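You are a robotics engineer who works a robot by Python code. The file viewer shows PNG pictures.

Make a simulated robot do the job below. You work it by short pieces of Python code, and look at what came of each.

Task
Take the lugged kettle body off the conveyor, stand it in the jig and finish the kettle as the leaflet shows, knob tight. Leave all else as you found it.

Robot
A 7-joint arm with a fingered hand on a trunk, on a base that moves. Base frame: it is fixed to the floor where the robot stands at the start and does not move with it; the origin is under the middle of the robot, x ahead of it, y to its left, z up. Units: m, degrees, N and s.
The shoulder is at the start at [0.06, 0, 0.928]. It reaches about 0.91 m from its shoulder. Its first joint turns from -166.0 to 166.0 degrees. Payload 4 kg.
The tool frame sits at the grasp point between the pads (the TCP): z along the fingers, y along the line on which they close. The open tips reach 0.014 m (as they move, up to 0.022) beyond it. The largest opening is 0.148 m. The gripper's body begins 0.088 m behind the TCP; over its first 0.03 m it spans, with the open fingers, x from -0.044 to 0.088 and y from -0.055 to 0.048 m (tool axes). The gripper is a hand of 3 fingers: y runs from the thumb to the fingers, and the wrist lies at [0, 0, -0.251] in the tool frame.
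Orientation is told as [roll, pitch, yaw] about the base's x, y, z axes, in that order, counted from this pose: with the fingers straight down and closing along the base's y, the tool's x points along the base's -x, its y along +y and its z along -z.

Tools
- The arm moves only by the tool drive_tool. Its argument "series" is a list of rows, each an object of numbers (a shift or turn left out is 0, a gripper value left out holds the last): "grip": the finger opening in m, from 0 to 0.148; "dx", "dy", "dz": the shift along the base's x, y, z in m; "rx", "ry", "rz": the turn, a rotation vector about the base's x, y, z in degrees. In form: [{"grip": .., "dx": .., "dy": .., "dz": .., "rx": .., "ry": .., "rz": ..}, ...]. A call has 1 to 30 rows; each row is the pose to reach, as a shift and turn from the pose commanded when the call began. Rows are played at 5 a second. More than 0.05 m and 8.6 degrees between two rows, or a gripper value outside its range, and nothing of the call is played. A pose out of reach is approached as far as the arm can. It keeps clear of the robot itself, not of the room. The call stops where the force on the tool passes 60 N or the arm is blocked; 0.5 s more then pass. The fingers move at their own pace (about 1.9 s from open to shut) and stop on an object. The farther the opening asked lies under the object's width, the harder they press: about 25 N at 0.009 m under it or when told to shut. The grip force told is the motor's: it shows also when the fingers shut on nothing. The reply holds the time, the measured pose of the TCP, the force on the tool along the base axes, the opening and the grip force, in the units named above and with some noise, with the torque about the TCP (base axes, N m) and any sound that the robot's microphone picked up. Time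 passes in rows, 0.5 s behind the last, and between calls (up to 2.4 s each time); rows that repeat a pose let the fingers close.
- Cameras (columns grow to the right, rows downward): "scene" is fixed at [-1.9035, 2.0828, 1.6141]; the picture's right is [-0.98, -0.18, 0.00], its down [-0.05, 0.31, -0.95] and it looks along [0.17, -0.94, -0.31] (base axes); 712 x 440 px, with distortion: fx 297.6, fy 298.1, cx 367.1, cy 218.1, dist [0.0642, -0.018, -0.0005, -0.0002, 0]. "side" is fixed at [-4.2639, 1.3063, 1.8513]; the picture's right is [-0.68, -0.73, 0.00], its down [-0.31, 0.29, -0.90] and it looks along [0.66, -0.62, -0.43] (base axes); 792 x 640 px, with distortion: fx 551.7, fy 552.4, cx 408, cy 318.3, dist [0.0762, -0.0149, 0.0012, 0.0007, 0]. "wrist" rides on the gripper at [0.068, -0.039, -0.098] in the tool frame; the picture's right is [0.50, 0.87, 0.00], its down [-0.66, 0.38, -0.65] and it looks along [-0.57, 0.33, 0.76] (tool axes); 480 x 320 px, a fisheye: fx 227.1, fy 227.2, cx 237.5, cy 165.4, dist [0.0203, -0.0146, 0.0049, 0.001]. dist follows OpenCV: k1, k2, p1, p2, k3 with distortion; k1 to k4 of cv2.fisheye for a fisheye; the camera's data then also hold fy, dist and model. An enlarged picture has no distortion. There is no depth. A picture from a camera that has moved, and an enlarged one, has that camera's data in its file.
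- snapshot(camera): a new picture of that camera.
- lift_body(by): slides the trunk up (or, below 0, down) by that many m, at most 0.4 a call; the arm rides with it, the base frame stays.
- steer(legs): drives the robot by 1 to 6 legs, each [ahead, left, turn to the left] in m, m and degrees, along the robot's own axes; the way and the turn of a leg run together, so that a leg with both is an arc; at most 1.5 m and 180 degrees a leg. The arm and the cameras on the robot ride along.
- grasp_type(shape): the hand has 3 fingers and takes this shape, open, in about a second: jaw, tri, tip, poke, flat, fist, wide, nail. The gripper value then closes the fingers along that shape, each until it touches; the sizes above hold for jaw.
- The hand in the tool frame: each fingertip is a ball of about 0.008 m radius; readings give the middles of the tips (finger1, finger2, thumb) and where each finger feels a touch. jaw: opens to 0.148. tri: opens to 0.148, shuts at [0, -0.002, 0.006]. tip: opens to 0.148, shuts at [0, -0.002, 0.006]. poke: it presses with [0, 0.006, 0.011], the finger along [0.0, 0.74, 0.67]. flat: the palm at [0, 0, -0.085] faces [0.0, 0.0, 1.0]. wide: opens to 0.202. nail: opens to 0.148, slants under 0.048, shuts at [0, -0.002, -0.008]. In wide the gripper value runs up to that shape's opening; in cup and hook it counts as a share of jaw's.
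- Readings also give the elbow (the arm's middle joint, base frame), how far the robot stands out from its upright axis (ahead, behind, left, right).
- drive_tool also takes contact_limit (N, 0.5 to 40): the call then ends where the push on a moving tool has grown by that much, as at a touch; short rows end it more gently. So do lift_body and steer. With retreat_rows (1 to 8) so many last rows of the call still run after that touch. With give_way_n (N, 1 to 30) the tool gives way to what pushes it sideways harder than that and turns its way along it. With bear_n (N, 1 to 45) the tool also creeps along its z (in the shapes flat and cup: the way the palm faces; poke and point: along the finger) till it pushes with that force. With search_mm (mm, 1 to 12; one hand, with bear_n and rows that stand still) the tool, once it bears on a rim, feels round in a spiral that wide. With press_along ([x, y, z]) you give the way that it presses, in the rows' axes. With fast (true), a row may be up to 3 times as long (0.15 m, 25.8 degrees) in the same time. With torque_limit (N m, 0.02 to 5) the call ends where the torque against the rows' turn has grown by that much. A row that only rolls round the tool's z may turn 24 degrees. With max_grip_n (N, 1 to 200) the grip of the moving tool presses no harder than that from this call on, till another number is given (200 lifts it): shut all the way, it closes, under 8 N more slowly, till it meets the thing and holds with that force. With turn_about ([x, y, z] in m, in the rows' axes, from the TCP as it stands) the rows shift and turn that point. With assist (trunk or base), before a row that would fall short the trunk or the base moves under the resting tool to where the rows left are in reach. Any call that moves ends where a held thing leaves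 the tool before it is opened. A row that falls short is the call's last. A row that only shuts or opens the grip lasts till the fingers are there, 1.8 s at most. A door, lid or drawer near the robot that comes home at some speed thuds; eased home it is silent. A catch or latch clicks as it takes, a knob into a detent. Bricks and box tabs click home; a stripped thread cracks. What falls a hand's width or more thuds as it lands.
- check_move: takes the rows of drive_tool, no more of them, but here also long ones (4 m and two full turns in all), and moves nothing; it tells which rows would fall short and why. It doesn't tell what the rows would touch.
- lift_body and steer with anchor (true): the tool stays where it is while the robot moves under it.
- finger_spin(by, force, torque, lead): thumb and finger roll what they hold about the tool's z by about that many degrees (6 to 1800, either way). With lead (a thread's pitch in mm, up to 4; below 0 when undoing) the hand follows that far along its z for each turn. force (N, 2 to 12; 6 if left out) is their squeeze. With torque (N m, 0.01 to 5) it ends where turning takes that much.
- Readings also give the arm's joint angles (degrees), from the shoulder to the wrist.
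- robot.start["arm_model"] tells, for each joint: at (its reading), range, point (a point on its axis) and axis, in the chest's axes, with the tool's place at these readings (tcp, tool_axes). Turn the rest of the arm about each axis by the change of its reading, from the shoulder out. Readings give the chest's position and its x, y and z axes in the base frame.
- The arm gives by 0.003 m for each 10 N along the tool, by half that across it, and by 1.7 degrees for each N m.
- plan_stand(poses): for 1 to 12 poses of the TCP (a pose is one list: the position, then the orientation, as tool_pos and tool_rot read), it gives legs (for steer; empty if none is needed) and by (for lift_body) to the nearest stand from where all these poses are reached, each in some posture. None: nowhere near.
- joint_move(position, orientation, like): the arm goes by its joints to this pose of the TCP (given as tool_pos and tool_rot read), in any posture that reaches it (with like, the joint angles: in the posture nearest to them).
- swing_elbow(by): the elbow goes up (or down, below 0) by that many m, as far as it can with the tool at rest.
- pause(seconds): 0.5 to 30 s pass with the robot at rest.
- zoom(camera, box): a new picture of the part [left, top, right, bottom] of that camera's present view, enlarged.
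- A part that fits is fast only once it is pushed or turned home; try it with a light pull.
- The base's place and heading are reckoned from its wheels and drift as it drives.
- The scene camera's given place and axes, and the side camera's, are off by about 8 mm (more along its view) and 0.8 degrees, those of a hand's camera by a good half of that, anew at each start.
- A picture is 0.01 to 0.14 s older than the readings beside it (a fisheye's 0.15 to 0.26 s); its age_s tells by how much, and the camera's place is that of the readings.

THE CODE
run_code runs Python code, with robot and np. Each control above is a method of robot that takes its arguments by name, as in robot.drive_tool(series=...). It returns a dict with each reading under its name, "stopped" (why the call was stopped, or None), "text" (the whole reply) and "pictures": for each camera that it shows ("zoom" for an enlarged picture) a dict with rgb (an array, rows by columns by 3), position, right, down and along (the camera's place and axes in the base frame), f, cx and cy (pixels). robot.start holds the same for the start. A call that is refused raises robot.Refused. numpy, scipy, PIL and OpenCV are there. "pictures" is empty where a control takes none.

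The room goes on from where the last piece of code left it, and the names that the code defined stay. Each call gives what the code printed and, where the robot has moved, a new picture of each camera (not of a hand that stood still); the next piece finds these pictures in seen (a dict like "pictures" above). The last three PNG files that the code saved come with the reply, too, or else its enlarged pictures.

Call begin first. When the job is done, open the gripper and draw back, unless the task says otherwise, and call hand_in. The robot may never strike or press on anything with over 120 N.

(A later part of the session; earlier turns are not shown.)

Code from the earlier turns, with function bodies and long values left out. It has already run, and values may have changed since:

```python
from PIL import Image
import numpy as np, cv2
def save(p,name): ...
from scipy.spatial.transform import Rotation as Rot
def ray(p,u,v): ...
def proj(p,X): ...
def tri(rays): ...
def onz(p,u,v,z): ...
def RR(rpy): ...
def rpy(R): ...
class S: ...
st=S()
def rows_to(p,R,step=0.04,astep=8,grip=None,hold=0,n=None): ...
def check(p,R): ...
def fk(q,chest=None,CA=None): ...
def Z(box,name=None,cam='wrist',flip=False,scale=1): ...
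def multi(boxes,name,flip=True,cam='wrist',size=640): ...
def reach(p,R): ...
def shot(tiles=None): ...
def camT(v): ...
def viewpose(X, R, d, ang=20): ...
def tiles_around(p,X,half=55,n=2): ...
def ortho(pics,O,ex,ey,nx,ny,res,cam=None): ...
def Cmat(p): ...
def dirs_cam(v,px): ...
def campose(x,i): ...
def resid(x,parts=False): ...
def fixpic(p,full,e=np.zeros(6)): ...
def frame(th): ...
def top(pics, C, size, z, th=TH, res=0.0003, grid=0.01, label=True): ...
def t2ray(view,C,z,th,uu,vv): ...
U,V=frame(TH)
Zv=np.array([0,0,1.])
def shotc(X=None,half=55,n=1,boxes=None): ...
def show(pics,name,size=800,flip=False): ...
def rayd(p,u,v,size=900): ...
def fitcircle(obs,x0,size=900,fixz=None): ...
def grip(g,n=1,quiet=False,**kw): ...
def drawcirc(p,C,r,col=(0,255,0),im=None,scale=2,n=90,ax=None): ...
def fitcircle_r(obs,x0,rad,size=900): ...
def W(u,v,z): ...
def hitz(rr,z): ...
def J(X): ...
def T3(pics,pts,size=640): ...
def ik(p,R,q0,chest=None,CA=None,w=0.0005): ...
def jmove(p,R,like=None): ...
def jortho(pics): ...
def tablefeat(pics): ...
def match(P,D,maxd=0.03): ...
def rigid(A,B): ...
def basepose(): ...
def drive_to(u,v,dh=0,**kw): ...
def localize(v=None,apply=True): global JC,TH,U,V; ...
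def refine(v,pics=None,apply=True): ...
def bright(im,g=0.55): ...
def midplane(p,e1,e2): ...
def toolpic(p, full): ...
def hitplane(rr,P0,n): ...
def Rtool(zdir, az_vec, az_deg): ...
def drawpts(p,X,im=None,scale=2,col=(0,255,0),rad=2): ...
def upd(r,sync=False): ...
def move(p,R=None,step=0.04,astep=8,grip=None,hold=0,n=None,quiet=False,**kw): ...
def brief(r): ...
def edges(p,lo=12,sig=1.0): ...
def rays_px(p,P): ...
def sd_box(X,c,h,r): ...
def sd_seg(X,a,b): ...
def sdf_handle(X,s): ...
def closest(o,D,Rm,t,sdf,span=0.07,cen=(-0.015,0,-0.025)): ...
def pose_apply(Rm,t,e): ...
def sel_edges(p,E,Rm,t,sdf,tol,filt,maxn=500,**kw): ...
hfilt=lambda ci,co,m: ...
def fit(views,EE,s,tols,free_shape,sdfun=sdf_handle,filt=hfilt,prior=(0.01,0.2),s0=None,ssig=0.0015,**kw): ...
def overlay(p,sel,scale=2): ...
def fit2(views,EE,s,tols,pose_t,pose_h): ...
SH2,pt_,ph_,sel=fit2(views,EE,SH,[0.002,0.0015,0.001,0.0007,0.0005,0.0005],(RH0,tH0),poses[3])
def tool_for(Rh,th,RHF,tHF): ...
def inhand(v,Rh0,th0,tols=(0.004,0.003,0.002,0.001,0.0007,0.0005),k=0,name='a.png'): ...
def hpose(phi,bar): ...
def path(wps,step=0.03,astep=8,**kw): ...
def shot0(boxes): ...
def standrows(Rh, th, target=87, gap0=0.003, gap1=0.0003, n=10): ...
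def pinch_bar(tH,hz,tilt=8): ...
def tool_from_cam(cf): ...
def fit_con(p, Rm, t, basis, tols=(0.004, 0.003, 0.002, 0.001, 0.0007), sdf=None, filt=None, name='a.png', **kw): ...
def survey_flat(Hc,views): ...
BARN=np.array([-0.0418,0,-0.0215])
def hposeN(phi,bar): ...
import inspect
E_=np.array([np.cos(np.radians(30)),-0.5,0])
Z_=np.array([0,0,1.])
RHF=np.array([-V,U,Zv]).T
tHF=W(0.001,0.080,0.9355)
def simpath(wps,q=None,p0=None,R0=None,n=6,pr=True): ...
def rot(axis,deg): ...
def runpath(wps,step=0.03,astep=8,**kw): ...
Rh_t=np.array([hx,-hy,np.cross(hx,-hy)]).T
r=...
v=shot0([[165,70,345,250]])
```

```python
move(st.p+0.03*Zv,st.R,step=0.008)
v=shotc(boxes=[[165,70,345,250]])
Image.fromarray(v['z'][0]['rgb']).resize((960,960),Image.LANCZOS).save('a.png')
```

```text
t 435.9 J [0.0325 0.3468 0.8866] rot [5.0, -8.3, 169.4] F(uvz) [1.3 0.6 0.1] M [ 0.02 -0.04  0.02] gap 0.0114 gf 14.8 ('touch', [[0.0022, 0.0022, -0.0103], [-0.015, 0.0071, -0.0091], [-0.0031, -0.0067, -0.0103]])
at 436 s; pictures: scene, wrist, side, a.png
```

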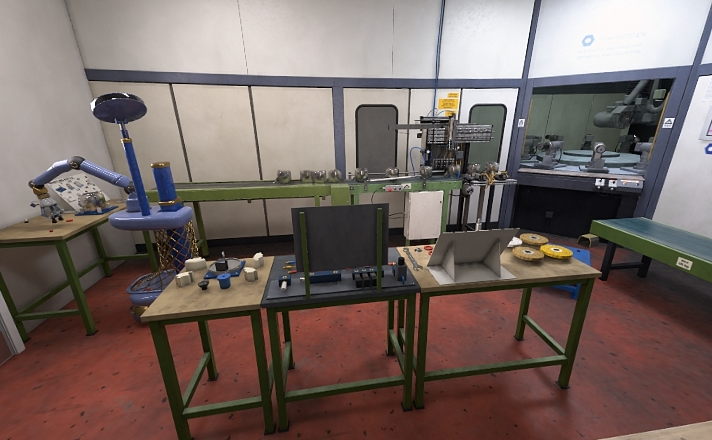

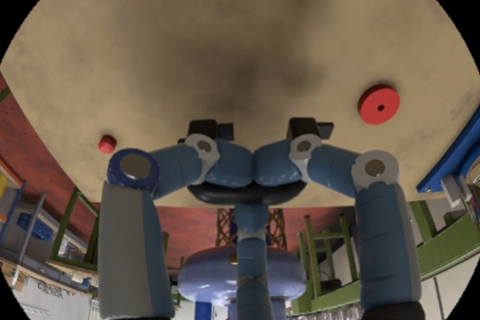

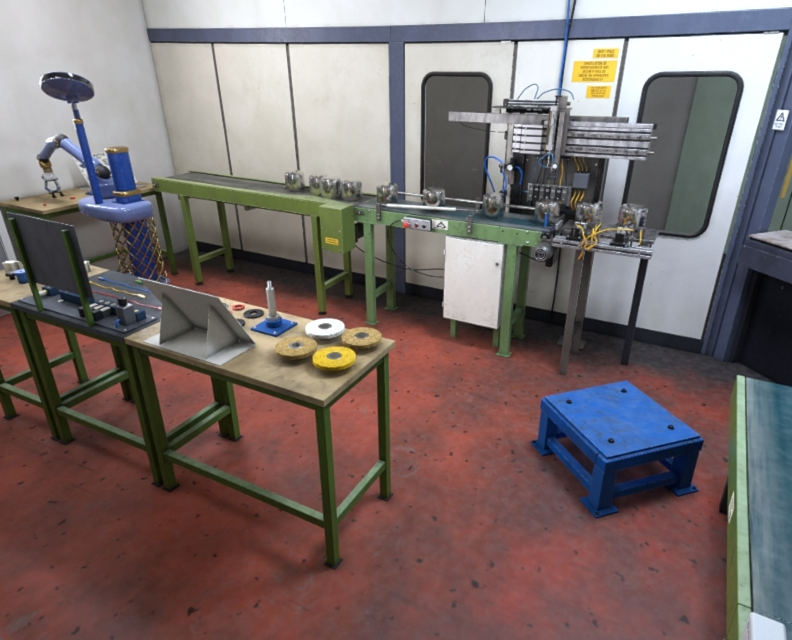

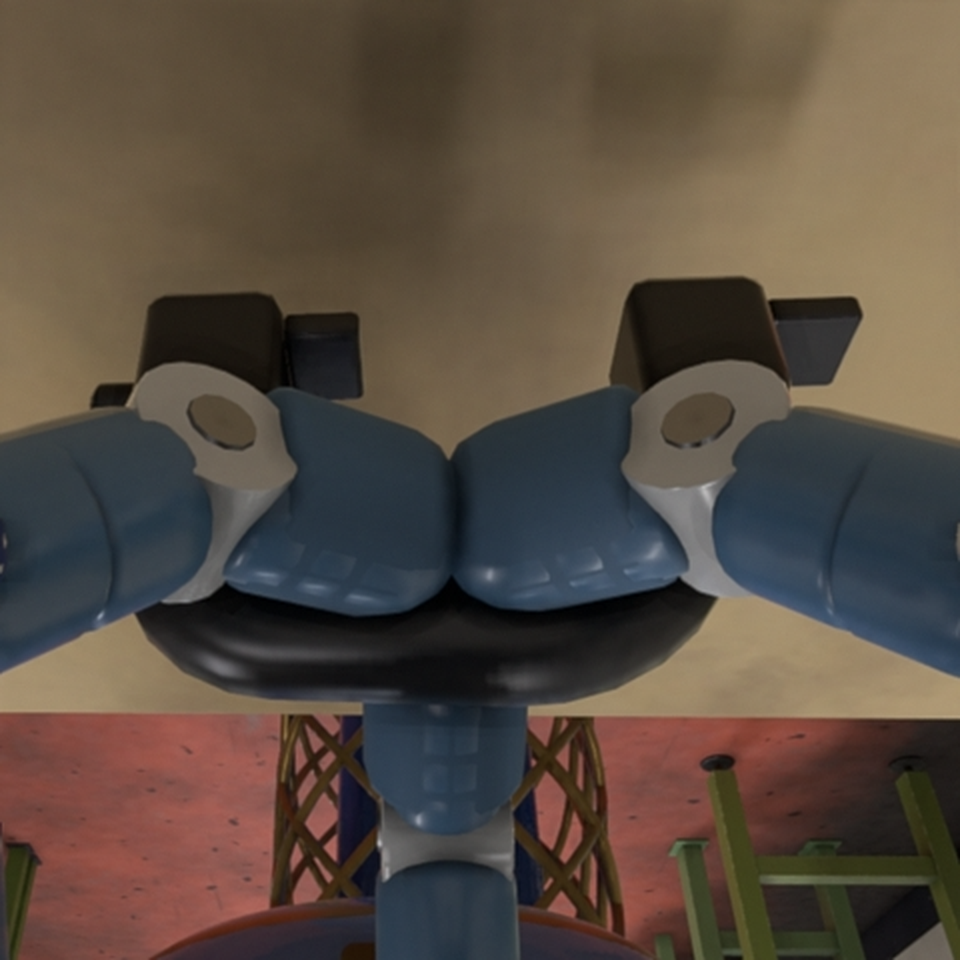

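```python
bfilt=lambda ci,co,m:(ci.max(1)<105)&(ci[:,2]-ci[:,0]<14)&(co[:,0]-co[:,2]>22)&(co[:,0]>105)&(m>4)
def inh(v,Rh0,th0,tols=(0.005,0.004,0.003,0.002,0.001,0.0007,0.0005),k=0,name='a.png',filt=bfilt):
    p=toolpic(v['z'][k],v['full']);ps,_,sel=fit([(p,Rh0,th0)],[edges(p)],SH2,tols,False,filt=filt)
    if name: Image.fromarray(overlay(p,sel[0])).save(name)
    Rh,th=ps[0];b=th+Rh@BARN
    print('d',(th-th0)@Rh0*1000,np.degrees(Rot.from_matrix(Rh0.T@Rh).as_rotvec()),'bar e,z',np.round([b@E_,b[2]],4),'alpha',round(np.degrees(np.arcsin(Rh[:,0]@E_)),1))
    return Rh,th
Rh0=Rot.from_rotvec(np.cross(Z_,E_)*np.radians(6)).as_matrix()@Rh_t;th0=-0.008*E_-0.011*Z_-Rh0@BARN
Rh,th=inh(v,Rh0,th0)
upd(robot.pause(seconds=3))
v=shotc(boxes=[[165,70,345,250]]);Rh,th=inh(v,Rh,th)
upd(robot.pause(seconds=3))
v=shotc(boxes=[[165,70,345,250]]);Rh,th=inh(v,Rh,th);brief(st.last)
```

```text
n [500] mad mm [0.109]
d [-0.3486  2.9235  0.1338] [-2.586  -0.1758 -1.7508] bar e,z [-0.0112 -0.0104] alpha 17.7
n [489] mad mm [0.118]
d [-0.2843  0.6176 -0.7418] [-0.0576 -0.5187  1.6978] bar e,z [-0.0105 -0.0106] alpha 16.0
n [500] mad mm [0.099]
d [-0.295   0.6591  0.0217] [-0.6457  0.2938  2.1993] bar e,z [-0.0095 -0.0113] alpha 13.8
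t 443.4 J [0.0326 0.3469 0.8865] rot [5.0, -8.3, 169.4] F(uvz) [ 0.1 -0.1 -0.4] M [-0.01  0.01  0.  ] gap 0.0104 gf 14.7 ('touch', [[0.0033, 0.0043, -0.0097], [-0.0143, 0.007, -0.0093], [-0.0036, -0.0064, -0.0098]])
at 443 s; pictures: scene, wrist, side, a.png
```

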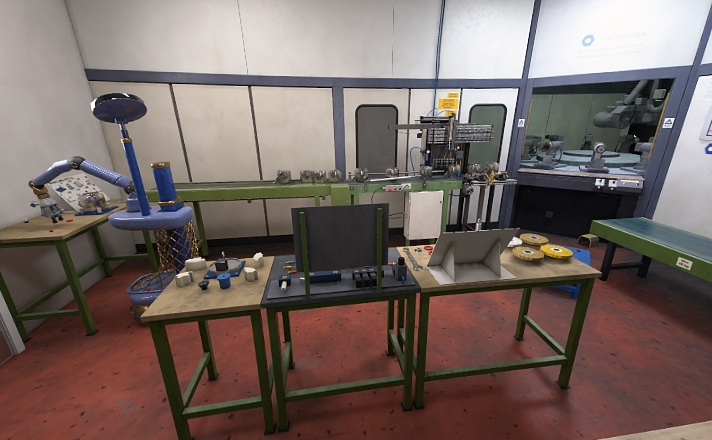

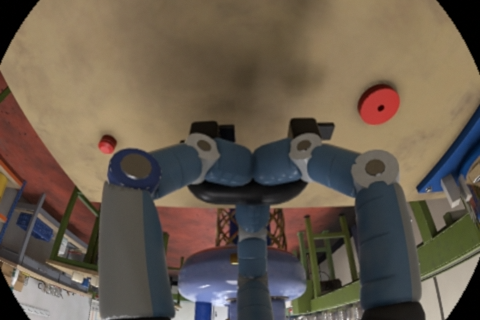

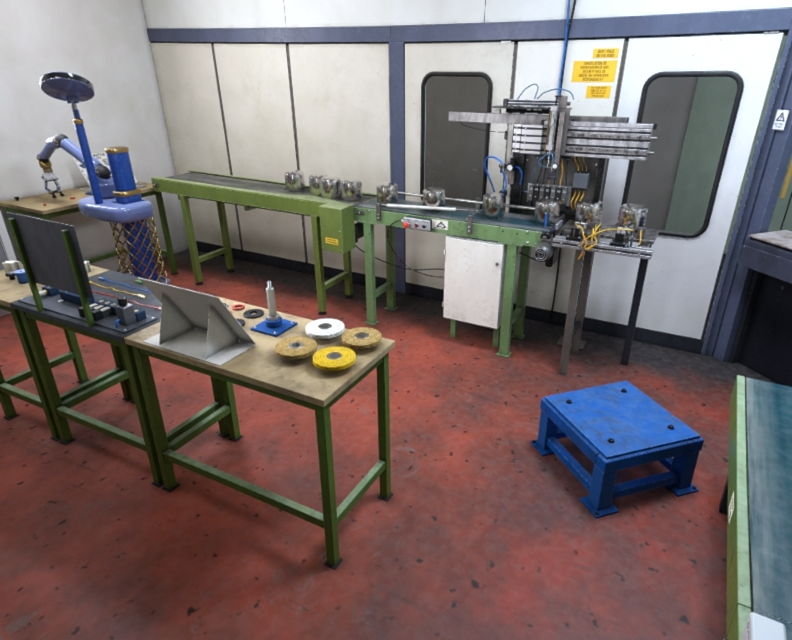

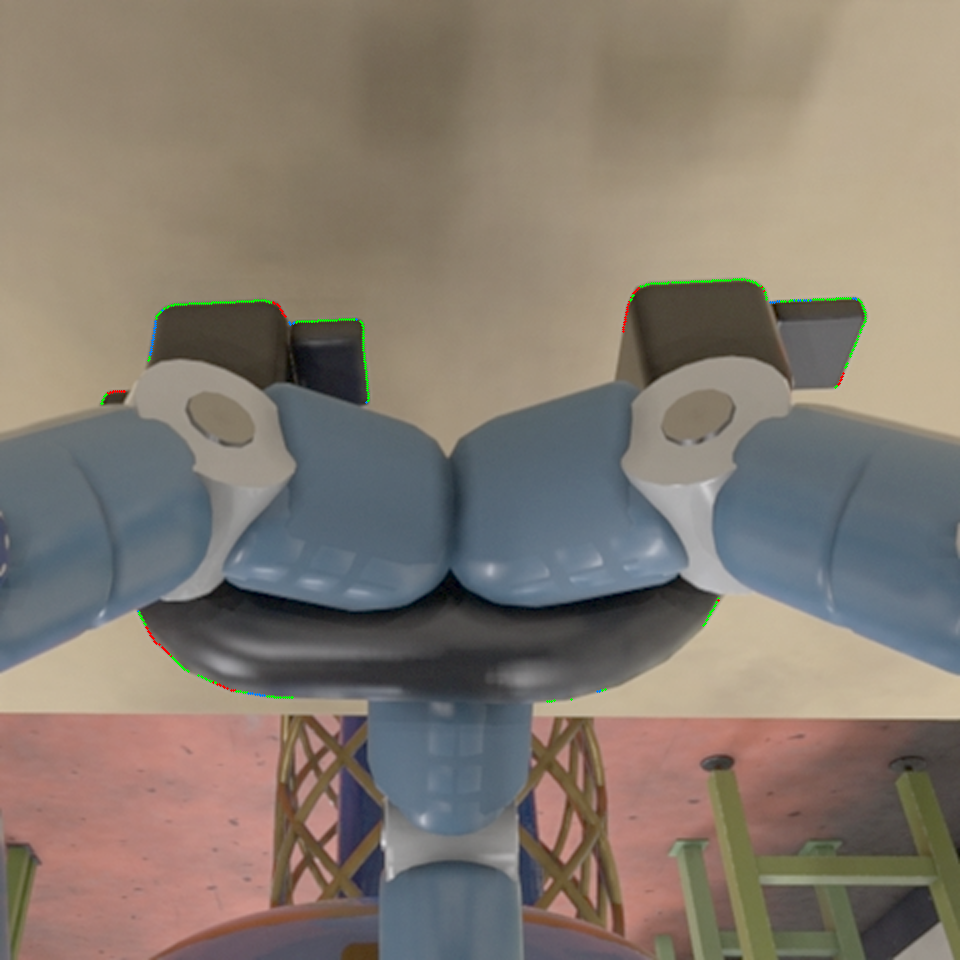

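```python
for i in range(3):
    upd(robot.pause(seconds=1.5))
    v=shotc(boxes=[[165,70,345,250]]);Rh,th=inh(v,Rh,th,tols=(0.002,0.001,0.0007,0.0005));print(st.last['time'],st.last['fingertips'],st.last['finger_gap'])
```

```text
n [493] mad mm [0.102]
d [0.0602 0.1916 0.0231] [ 0.1617 -0.074   0.1386] bar e,z [-0.0096 -0.0112] alpha 13.7
445.4 [[0.0065, 0.0022, -0.0087], [-0.0181, 0.0104, -0.008], [0.0002, -0.0099, -0.0105]] 0.0108
n [500] mad mm [0.088]
d [-0.0538 -0.0941  0.0087] [-0.0152  0.0345 -0.0161] bar e,z [-0.0096 -0.0113] alpha 13.7
447.5 [[0.0065, 0.0022, -0.0087], [-0.0181, 0.0104, -0.008], [0.0002, -0.0099, -0.0105]] 0.0108
n [500] mad mm [0.102]
d [0.0613 0.0628 0.0246] [-0.2308  0.1636 -0.0865] bar e,z [-0.0096 -0.0113] alpha 13.8
449.5 [[0.0065, 0.0022, -0.0087], [-0.0181, 0.0104, -0.008], [0.0002, -0.0099, -0.0105]] 0.0107
at 449 s; pictures: scene, wrist, side, a.png
```

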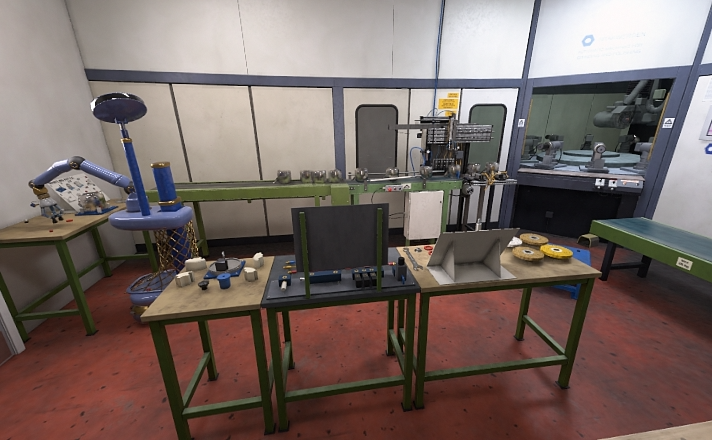

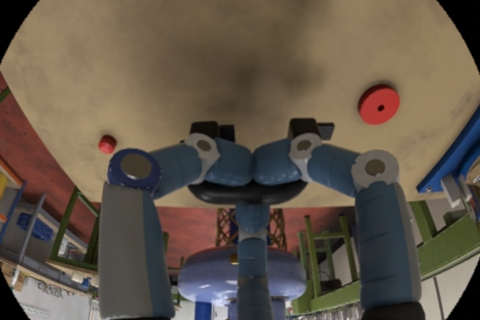

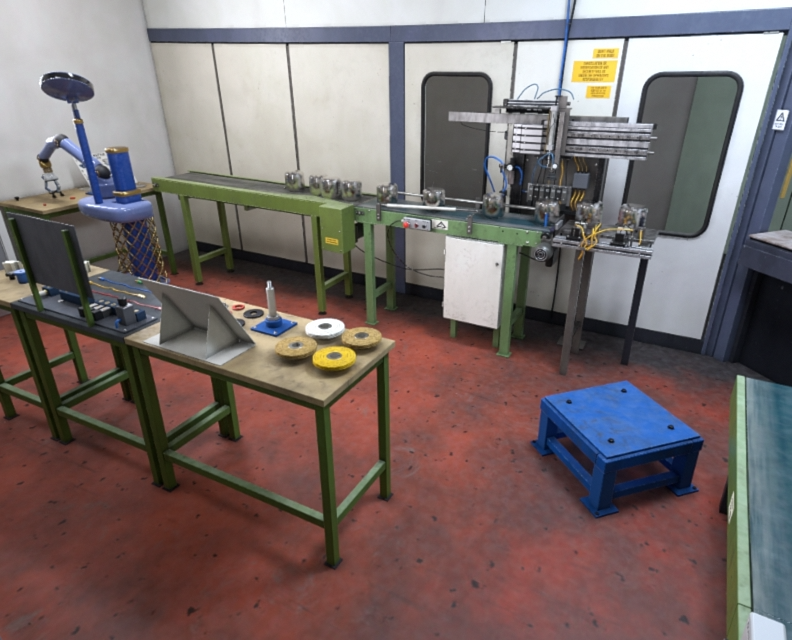

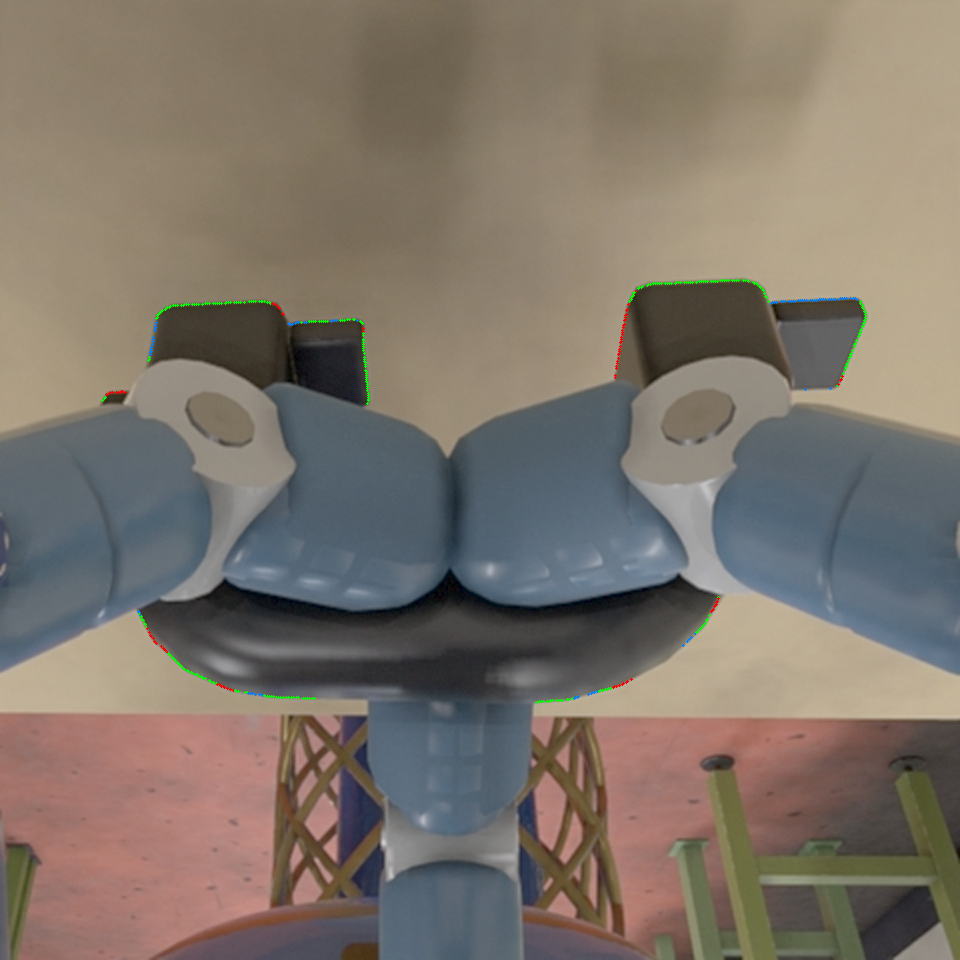

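```python
pf,Rf=tool_for(Rh,th,RHF,tHF);print(J(pf),rpy(Rf))
wp=[(W(0.02,0.30,0.91),rot(Zv,90)@st.R),(W(0.0,0.25,0.93),rot(U,45)@Rf),(pf+0.06*V+0.02*Zv,Rf)]
print(np.round((rot(U,45)@Rf)[:,2]@np.array([U,V,Zv]).T,2))
simpath(wp+[(pf,Rf)])
```

```text
[-0.0057  0.1085  0.9142] [-90.8301 -33.3292  33.2633]
[ 0.24 -0.7  -0.68]
[ -5.  35.  -1.  93. -12.  53.  42.] 0.0 elbow [-0.2566  0.3209  1.3277] wrist [0.0196 0.3434 1.1569]
[-18.  33.  -2. 110. -62.  55.  -0.] 0.0 elbow [-0.2757  0.3652  1.3363] wrist [-0.0597  0.4243  1.1   ]
[-29.  58. -16. 107. -80.  79.  15.] 0.0 elbow [-0.2081  0.4366  1.2227] wrist [-0.0653  0.412   0.9312]
[-24.  61. -19. 108. -86.  74.  20.] 0.0 elbow [-0.1895  0.4137  1.2057] wrist [-0.0653  0.352   0.9112]
at 449 s; pictures: none, as the robot has not moved
```

```python
runpath(wp[:1],step=0.02,astep=7);print(st.last['joint angles'],J(st.last['elbow']))
runpath(wp[1:],step=0.02,astep=6);print(st.last['joint angles'],J(st.last['elbow']))
v=shotc(boxes=[[165,70,345,250],[190,30,350,190]])
Image.fromarray(bright(v['z'][0]['rgb'],0.7)).resize((960,960),Image.LANCZOS).save('a.png')
a=Z([65,190,105,220],'b.png','scene');b=Z([60,165,110,205],'c.png','side')
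```

```text
t 452.6 J [0.02   0.2985 0.9101] rot [5.0, -8.3, -100.9] F(uvz) [ 0.2 -0.8  0.1] M [-0.    0.02 -0.01] gap 0.0101 gf 14.6 ('touch', [[0.0029, 0.0037, -0.0096], [-0.0141, 0.0078, -0.0106], [-0.003, -0.006, -0.0098]])
[-5.9, 35.2, -1.5, 92.8, -11.0, 53.2, 40.9] [-0.2574  0.3214  1.3288]
t 458.2 J [-0.0068  0.1692  0.9334] rot [-91.3, -33.6, 33.4] F(uvz) [ 0.7  0.3 -1.3] M [ 0.03 -0.    0.  ] gap 0.0102 gf 15.0 ('touch', [[0.0022, 0.0025, -0.01], [-0.0134, 0.0073, -0.01], [-0.0021, -0.0059, -0.0098]])
[-28.3, 58.3, -15.8, 106.4, -80.5, 80.0, 15.6] [-0.2082  0.4379  1.2201]
at 459 s; pictures: scene, wrist, side, a.png, b.png, c.png
```

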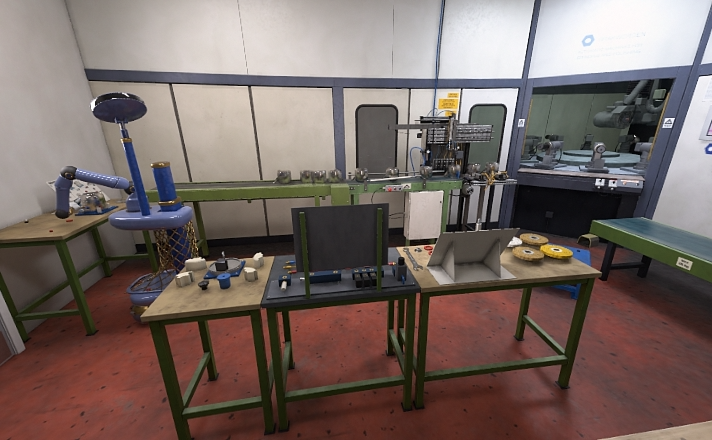

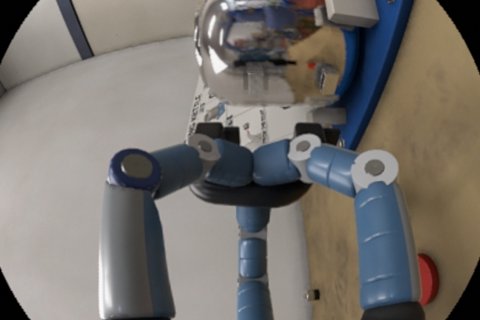

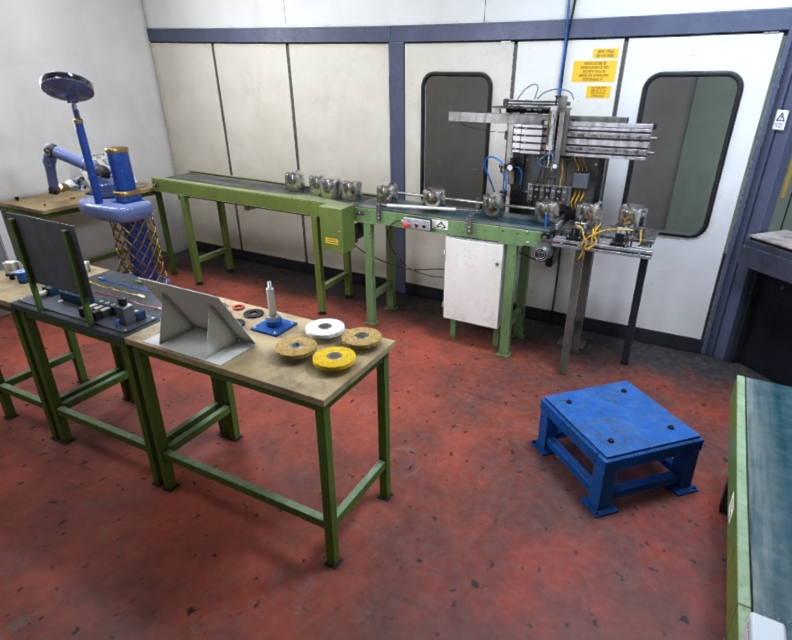

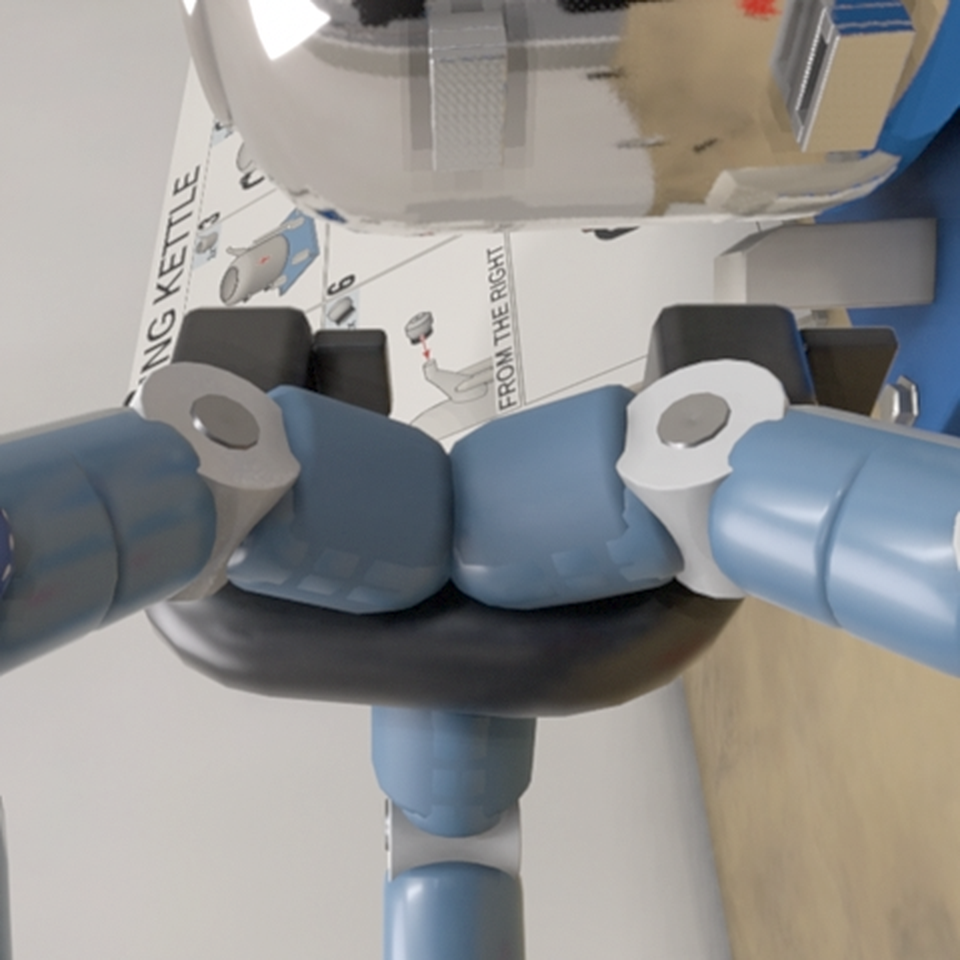

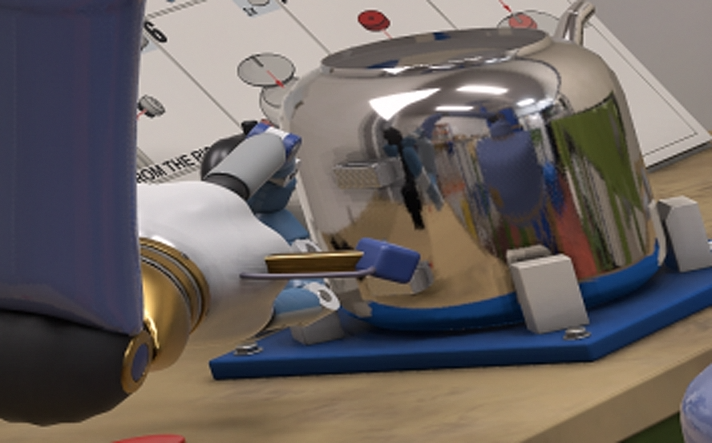

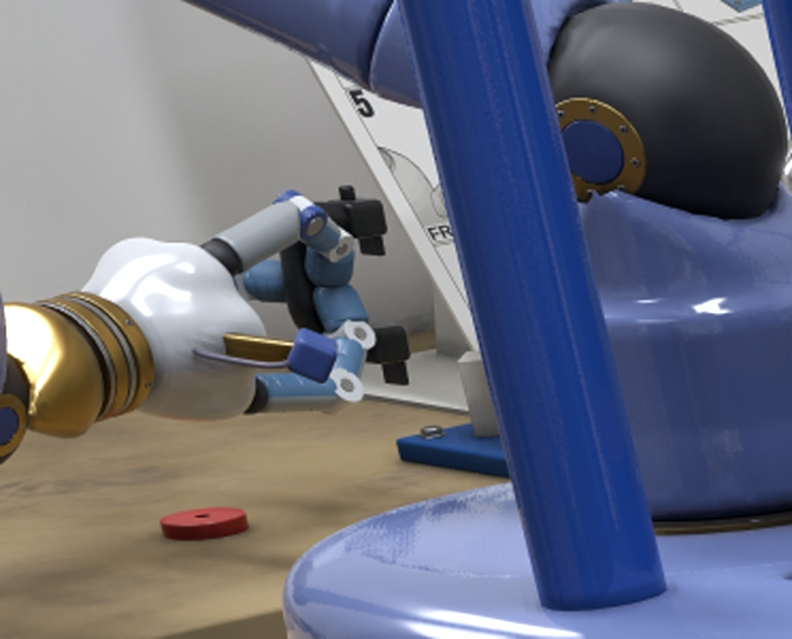

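```python
lfilt=lambda ci,co,m:(ci.max(1)<110)&(ci[:,2]-ci[:,0]<14)&(co[:,2]-co[:,0]<8)&(co[:,0]>135)&(m>6)
Rh,th=inh(v,Rh,th,filt=lfilt)
def hworld(v):
    Rt=RR(v['rot']);Rw=Rt@Rh;tw=v['pos']+Rt@th
    print('handle rot err (deg, about u,v,z)',np.round(np.degrees(Rot.from_matrix(Rw@RHF.T).as_rotvec())@np.array([U,V,Zv]).T,2),'upper',J(tw),'lower',J(tw+Rw@[0,0,-0.0623]));return Rw,tw
hworld(v)
for i in range(2):
    upd(robot.pause(seconds=1.5))
    v=shotc(boxes=[[165,70,345,250]]);Rh,th=inh(v,Rh,th,tols=(0.002,0.001,0.0007,0.0005),filt=lfilt);hworld(v)
```

```text
n [466] mad mm [0.057]
d [-0.1436  1.3901 -3.1218] [-0.5218  3.7889  2.3422] bar e,z [-0.0094 -0.0128] alpha 11.7
handle rot err (deg, about u,v,z) [3.55 0.19 2.29] upper [0.0011 0.141  0.9516] lower [0.0008 0.1449 0.8894]
n [495] mad mm [0.085]
d [-0.156  -0.4584  0.3887] [ 1.0372 -0.1346 -0.3867] bar e,z [-0.0097 -0.0128] alpha 12.1
handle rot err (deg, about u,v,z) [ 3.44 -0.84  1.87] upper [0.0006 0.1412 0.952 ] lower [0.0015 0.1449 0.8898]
n [494] mad mm [0.079]
d [0.138  0.2179 0.0046] [-0.255   0.1877 -0.0195] bar e,z [-0.0098 -0.0127] alpha 12.1
handle rot err (deg, about u,v,z) [ 3.62 -0.58  1.86] upper [0.0008 0.141  0.952 ] lower [0.0014 0.145  0.8898]
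at 463 s; pictures: scene, wrist, side, a.png
```

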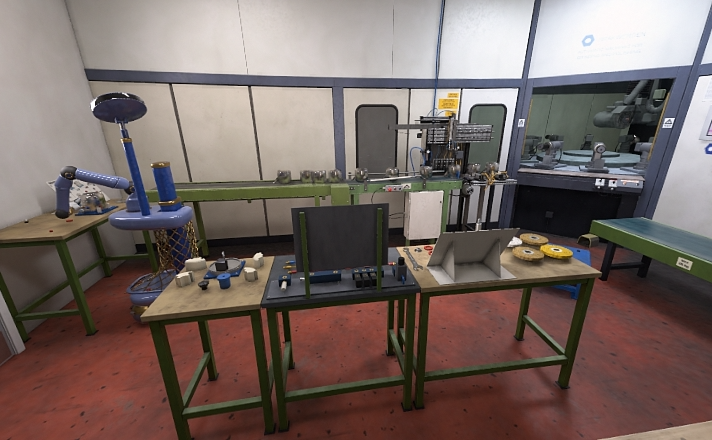

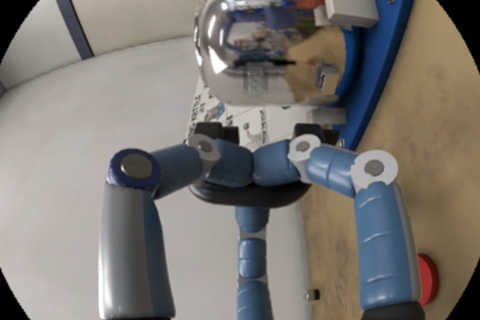

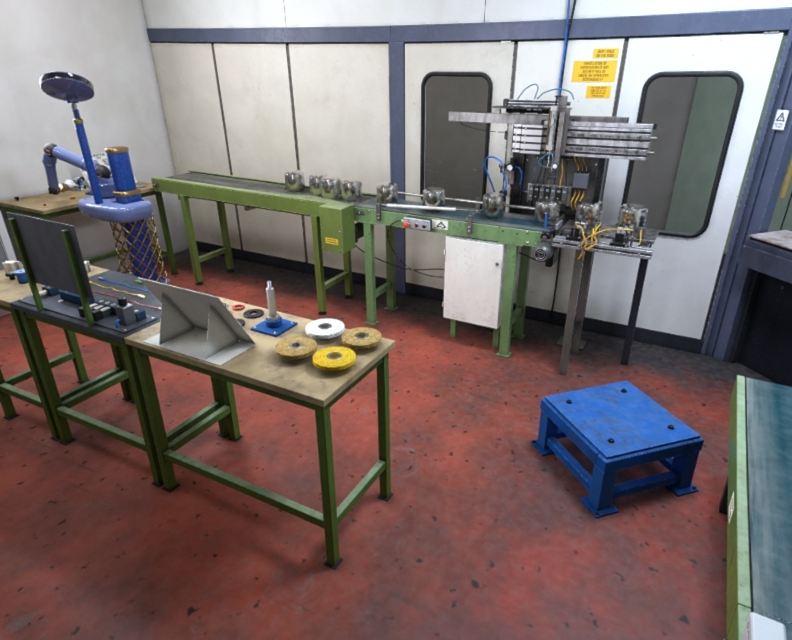

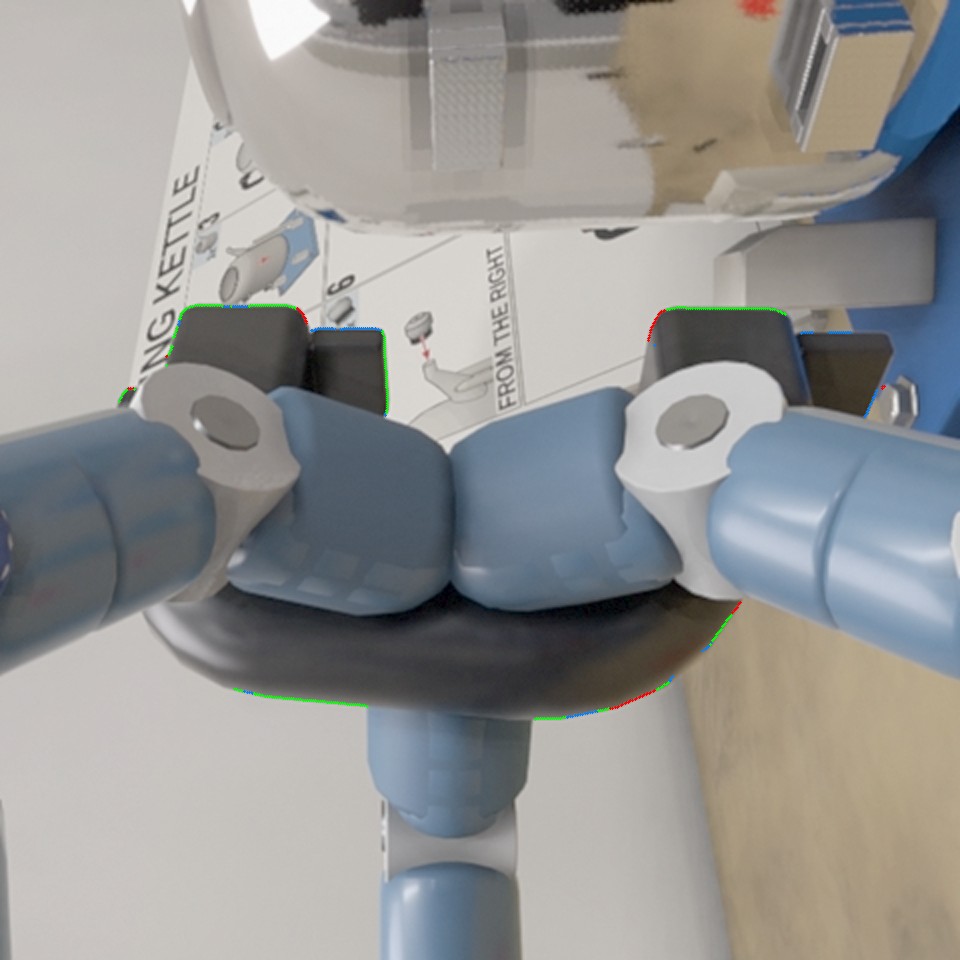

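```python
def lugpts(u0=0.001,v1=0.085,zt=(0.9355,0.873),a=0.0105,h=0.012):
    return [W(u0+s*a,v1,z-d) for z in zt for d in (0,h) for s in (-1,1)]
def lugshot():
    v=shotc()
    bx=[]
    for z in (0.93,0.867):
        c=proj(v['cf'],W(0.001,0.082,z));bx.append([c[0]-28,c[1]-28,c[0]+28,c[1]+28])
    bx=[[165,70,345,250]]+bx
    v['z']=[Z(b) for b in bx];v['cz']=[fixpic(p,v['full']) for p in v['z']]
    return v
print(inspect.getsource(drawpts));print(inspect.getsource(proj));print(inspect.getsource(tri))
pf,Rf=tool_for(Rh,th,RHF,tHF)
move(pf+0.045*V+0.018*Zv+0.03*U,Rf,step=0.015)
vA=lugshot();Rh,th=inh(vA,Rh,th,tols=(0.002,0.001,0.0007,0.0005),filt=lfilt,name=None);hworld(vA)
move(pf+0.025*V+0.018*Zv-0.01*U,Rf,step=0.015)
vB=lugshot();Rh,th=inh(vB,Rh,th,tols=(0.002,0.001,0.0007,0.0005),filt=lfilt);hworld(vB)
def mark(p,X,size=700):
    im=cv2.resize(bright(p['rgb'],0.8),(size,size),interpolation=cv2.INTER_CUBIC);s=size/p['rgb'].shape[1]
    for x in X:
        c=(np.array(proj(p,x))+0.5)*s-0.5;cv2.circle(im,(int(round(c[0])),int(round(c[1]))),3,(255,0,0),1)
    return im
Image.fromarray(np.hstack([mark(p,lugpts()) for p in vA['cz'][1:]])).save('b.png')
Image.fromarray(np.hstack([mark(p,lugpts()) for p in vB['cz'][1:]])).save('c.png')
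```

```text
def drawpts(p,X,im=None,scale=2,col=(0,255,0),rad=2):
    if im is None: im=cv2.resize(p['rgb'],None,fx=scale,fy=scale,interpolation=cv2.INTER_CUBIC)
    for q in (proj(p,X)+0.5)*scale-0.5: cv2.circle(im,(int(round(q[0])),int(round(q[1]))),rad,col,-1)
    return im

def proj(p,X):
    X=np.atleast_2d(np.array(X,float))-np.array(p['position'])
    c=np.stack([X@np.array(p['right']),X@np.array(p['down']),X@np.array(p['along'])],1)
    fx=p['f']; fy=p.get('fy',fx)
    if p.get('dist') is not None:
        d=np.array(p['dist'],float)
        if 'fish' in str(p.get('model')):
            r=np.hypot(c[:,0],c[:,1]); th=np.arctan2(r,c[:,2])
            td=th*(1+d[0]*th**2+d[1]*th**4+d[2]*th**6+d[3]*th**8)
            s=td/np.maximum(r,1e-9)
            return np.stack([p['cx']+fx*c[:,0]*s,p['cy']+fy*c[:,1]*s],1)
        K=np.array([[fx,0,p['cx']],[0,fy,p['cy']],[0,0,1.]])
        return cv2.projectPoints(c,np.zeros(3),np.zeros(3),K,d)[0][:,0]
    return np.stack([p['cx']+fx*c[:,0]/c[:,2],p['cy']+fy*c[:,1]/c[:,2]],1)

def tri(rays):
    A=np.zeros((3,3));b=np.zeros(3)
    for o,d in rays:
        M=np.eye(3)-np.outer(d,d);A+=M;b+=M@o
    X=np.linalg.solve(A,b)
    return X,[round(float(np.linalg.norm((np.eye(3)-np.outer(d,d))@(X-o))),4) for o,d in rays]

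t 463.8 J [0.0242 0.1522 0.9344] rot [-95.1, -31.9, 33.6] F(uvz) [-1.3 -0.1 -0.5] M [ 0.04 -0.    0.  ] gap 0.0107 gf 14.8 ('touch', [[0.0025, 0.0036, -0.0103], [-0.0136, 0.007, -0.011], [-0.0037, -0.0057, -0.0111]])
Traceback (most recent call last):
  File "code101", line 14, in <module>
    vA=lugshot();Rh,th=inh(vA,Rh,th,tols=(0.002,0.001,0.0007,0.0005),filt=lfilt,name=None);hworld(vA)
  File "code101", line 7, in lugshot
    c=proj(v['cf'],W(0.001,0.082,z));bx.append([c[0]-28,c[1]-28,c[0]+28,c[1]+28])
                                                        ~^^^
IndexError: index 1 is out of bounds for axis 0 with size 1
at 464 s; pictures: scene, wrist, side
```

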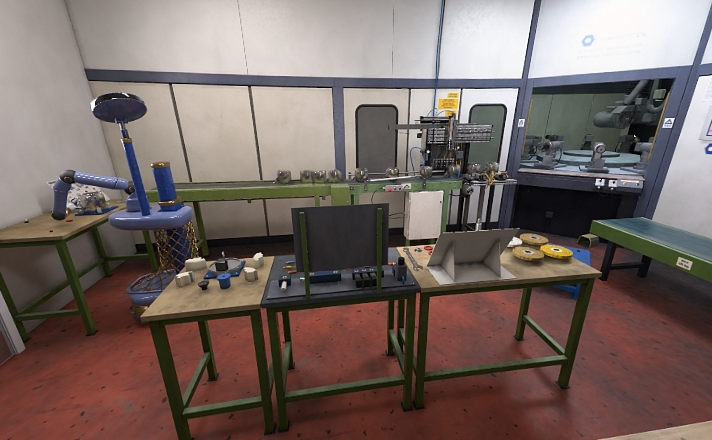

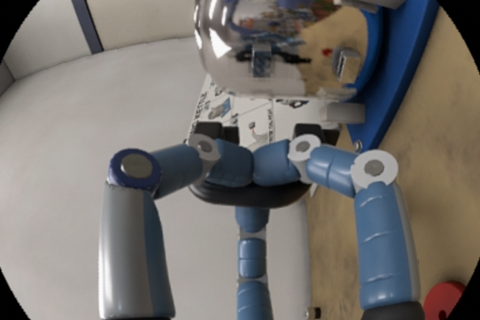

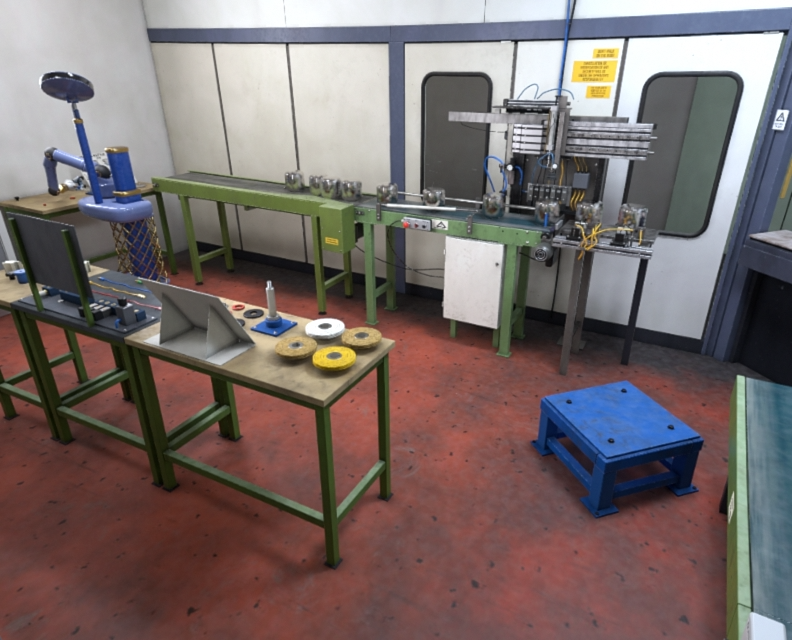

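```python
def lugshot(pause=True):
    v=shotc() if pause else shot0([])
    bx=[]
    for z in (0.93,0.867):
        c=proj(v['cf'],W(0.001,0.082,z))[0];bx.append([c[0]-28,c[1]-28,c[0]+28,c[1]+28])
    bx=[[165,70,345,250]]+bx
    v['z']=[Z(b) for b in bx];v['cz']=[fixpic(p,v['full']) for p in v['z']]
    return v
def mark(p,X,size=720,col=(255,0,0),im=None):
    if im is None: im=cv2.resize(bright(p['rgb'],0.8),(size,size),interpolation=cv2.INTER_CUBIC)
    s=size/p['rgb'].shape[1]
    for c in (proj(p,X)+0.5)*s-0.5: cv2.circle(im,(int(round(c[0])),int(round(c[1]))),3,col,1)
    return im
vA=lugshot(False);Rh,th=inh(vA,Rh,th,tols=(0.002,0.001,0.0007,0.0005),filt=lfilt,name=None);hworld(vA)
move(pf+0.025*V+0.018*Zv-0.02*U,Rf,step=0.015)
vB=lugshot();Rh,th=inh(vB,Rh,th,tols=(0.002,0.001,0.0007,0.0005),filt=lfilt);hworld(vB)
Image.fromarray(np.hstack([mark(p,lugpts()) for p in vA['cz'][1:]])).save('b.png')
Image.fromarray(np.hstack([mark(p,lugpts()) for p in vB['cz'][1:]])).save('c.png')
```

```text
n [500] mad mm [0.065]
d [-0.1538 -0.2016 -0.0483] [ 0.4831 -0.2514  0.0726] bar e,z [-0.0097 -0.0128] alpha 12.0
handle rot err (deg, about u,v,z) [-0.2  -0.34  0.01] upper [0.0309 0.1252 0.9546] lower [0.0313 0.125  0.8923]
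t 465.5 J [-0.0256  0.1315  0.936 ] rot [-95.0, -32.1, 33.4] F(uvz) [ 0.2  0.5 -0.1] M [ 0.    0.01 -0.02] gap 0.0107 gf 15.1 ('touch', [[0.002, 0.0033, -0.0117], [-0.0146, 0.0067, -0.0099], [-0.0032, -0.0067, -0.0115]])
n [473] mad mm [0.125]
d [ 0.0822 -1.7447  0.2741] [-1.1565  0.1323 -2.5719] bar e,z [-0.0094 -0.0128] alpha 14.6
handle rot err (deg, about u,v,z) [ 0.05  0.74 -2.81] upper [-0.0208  0.1038  0.9561] lower [-0.0216  0.1038  0.8938]
at 466 s; pictures: scene, wrist, side, a.png, b.png, c.png
```

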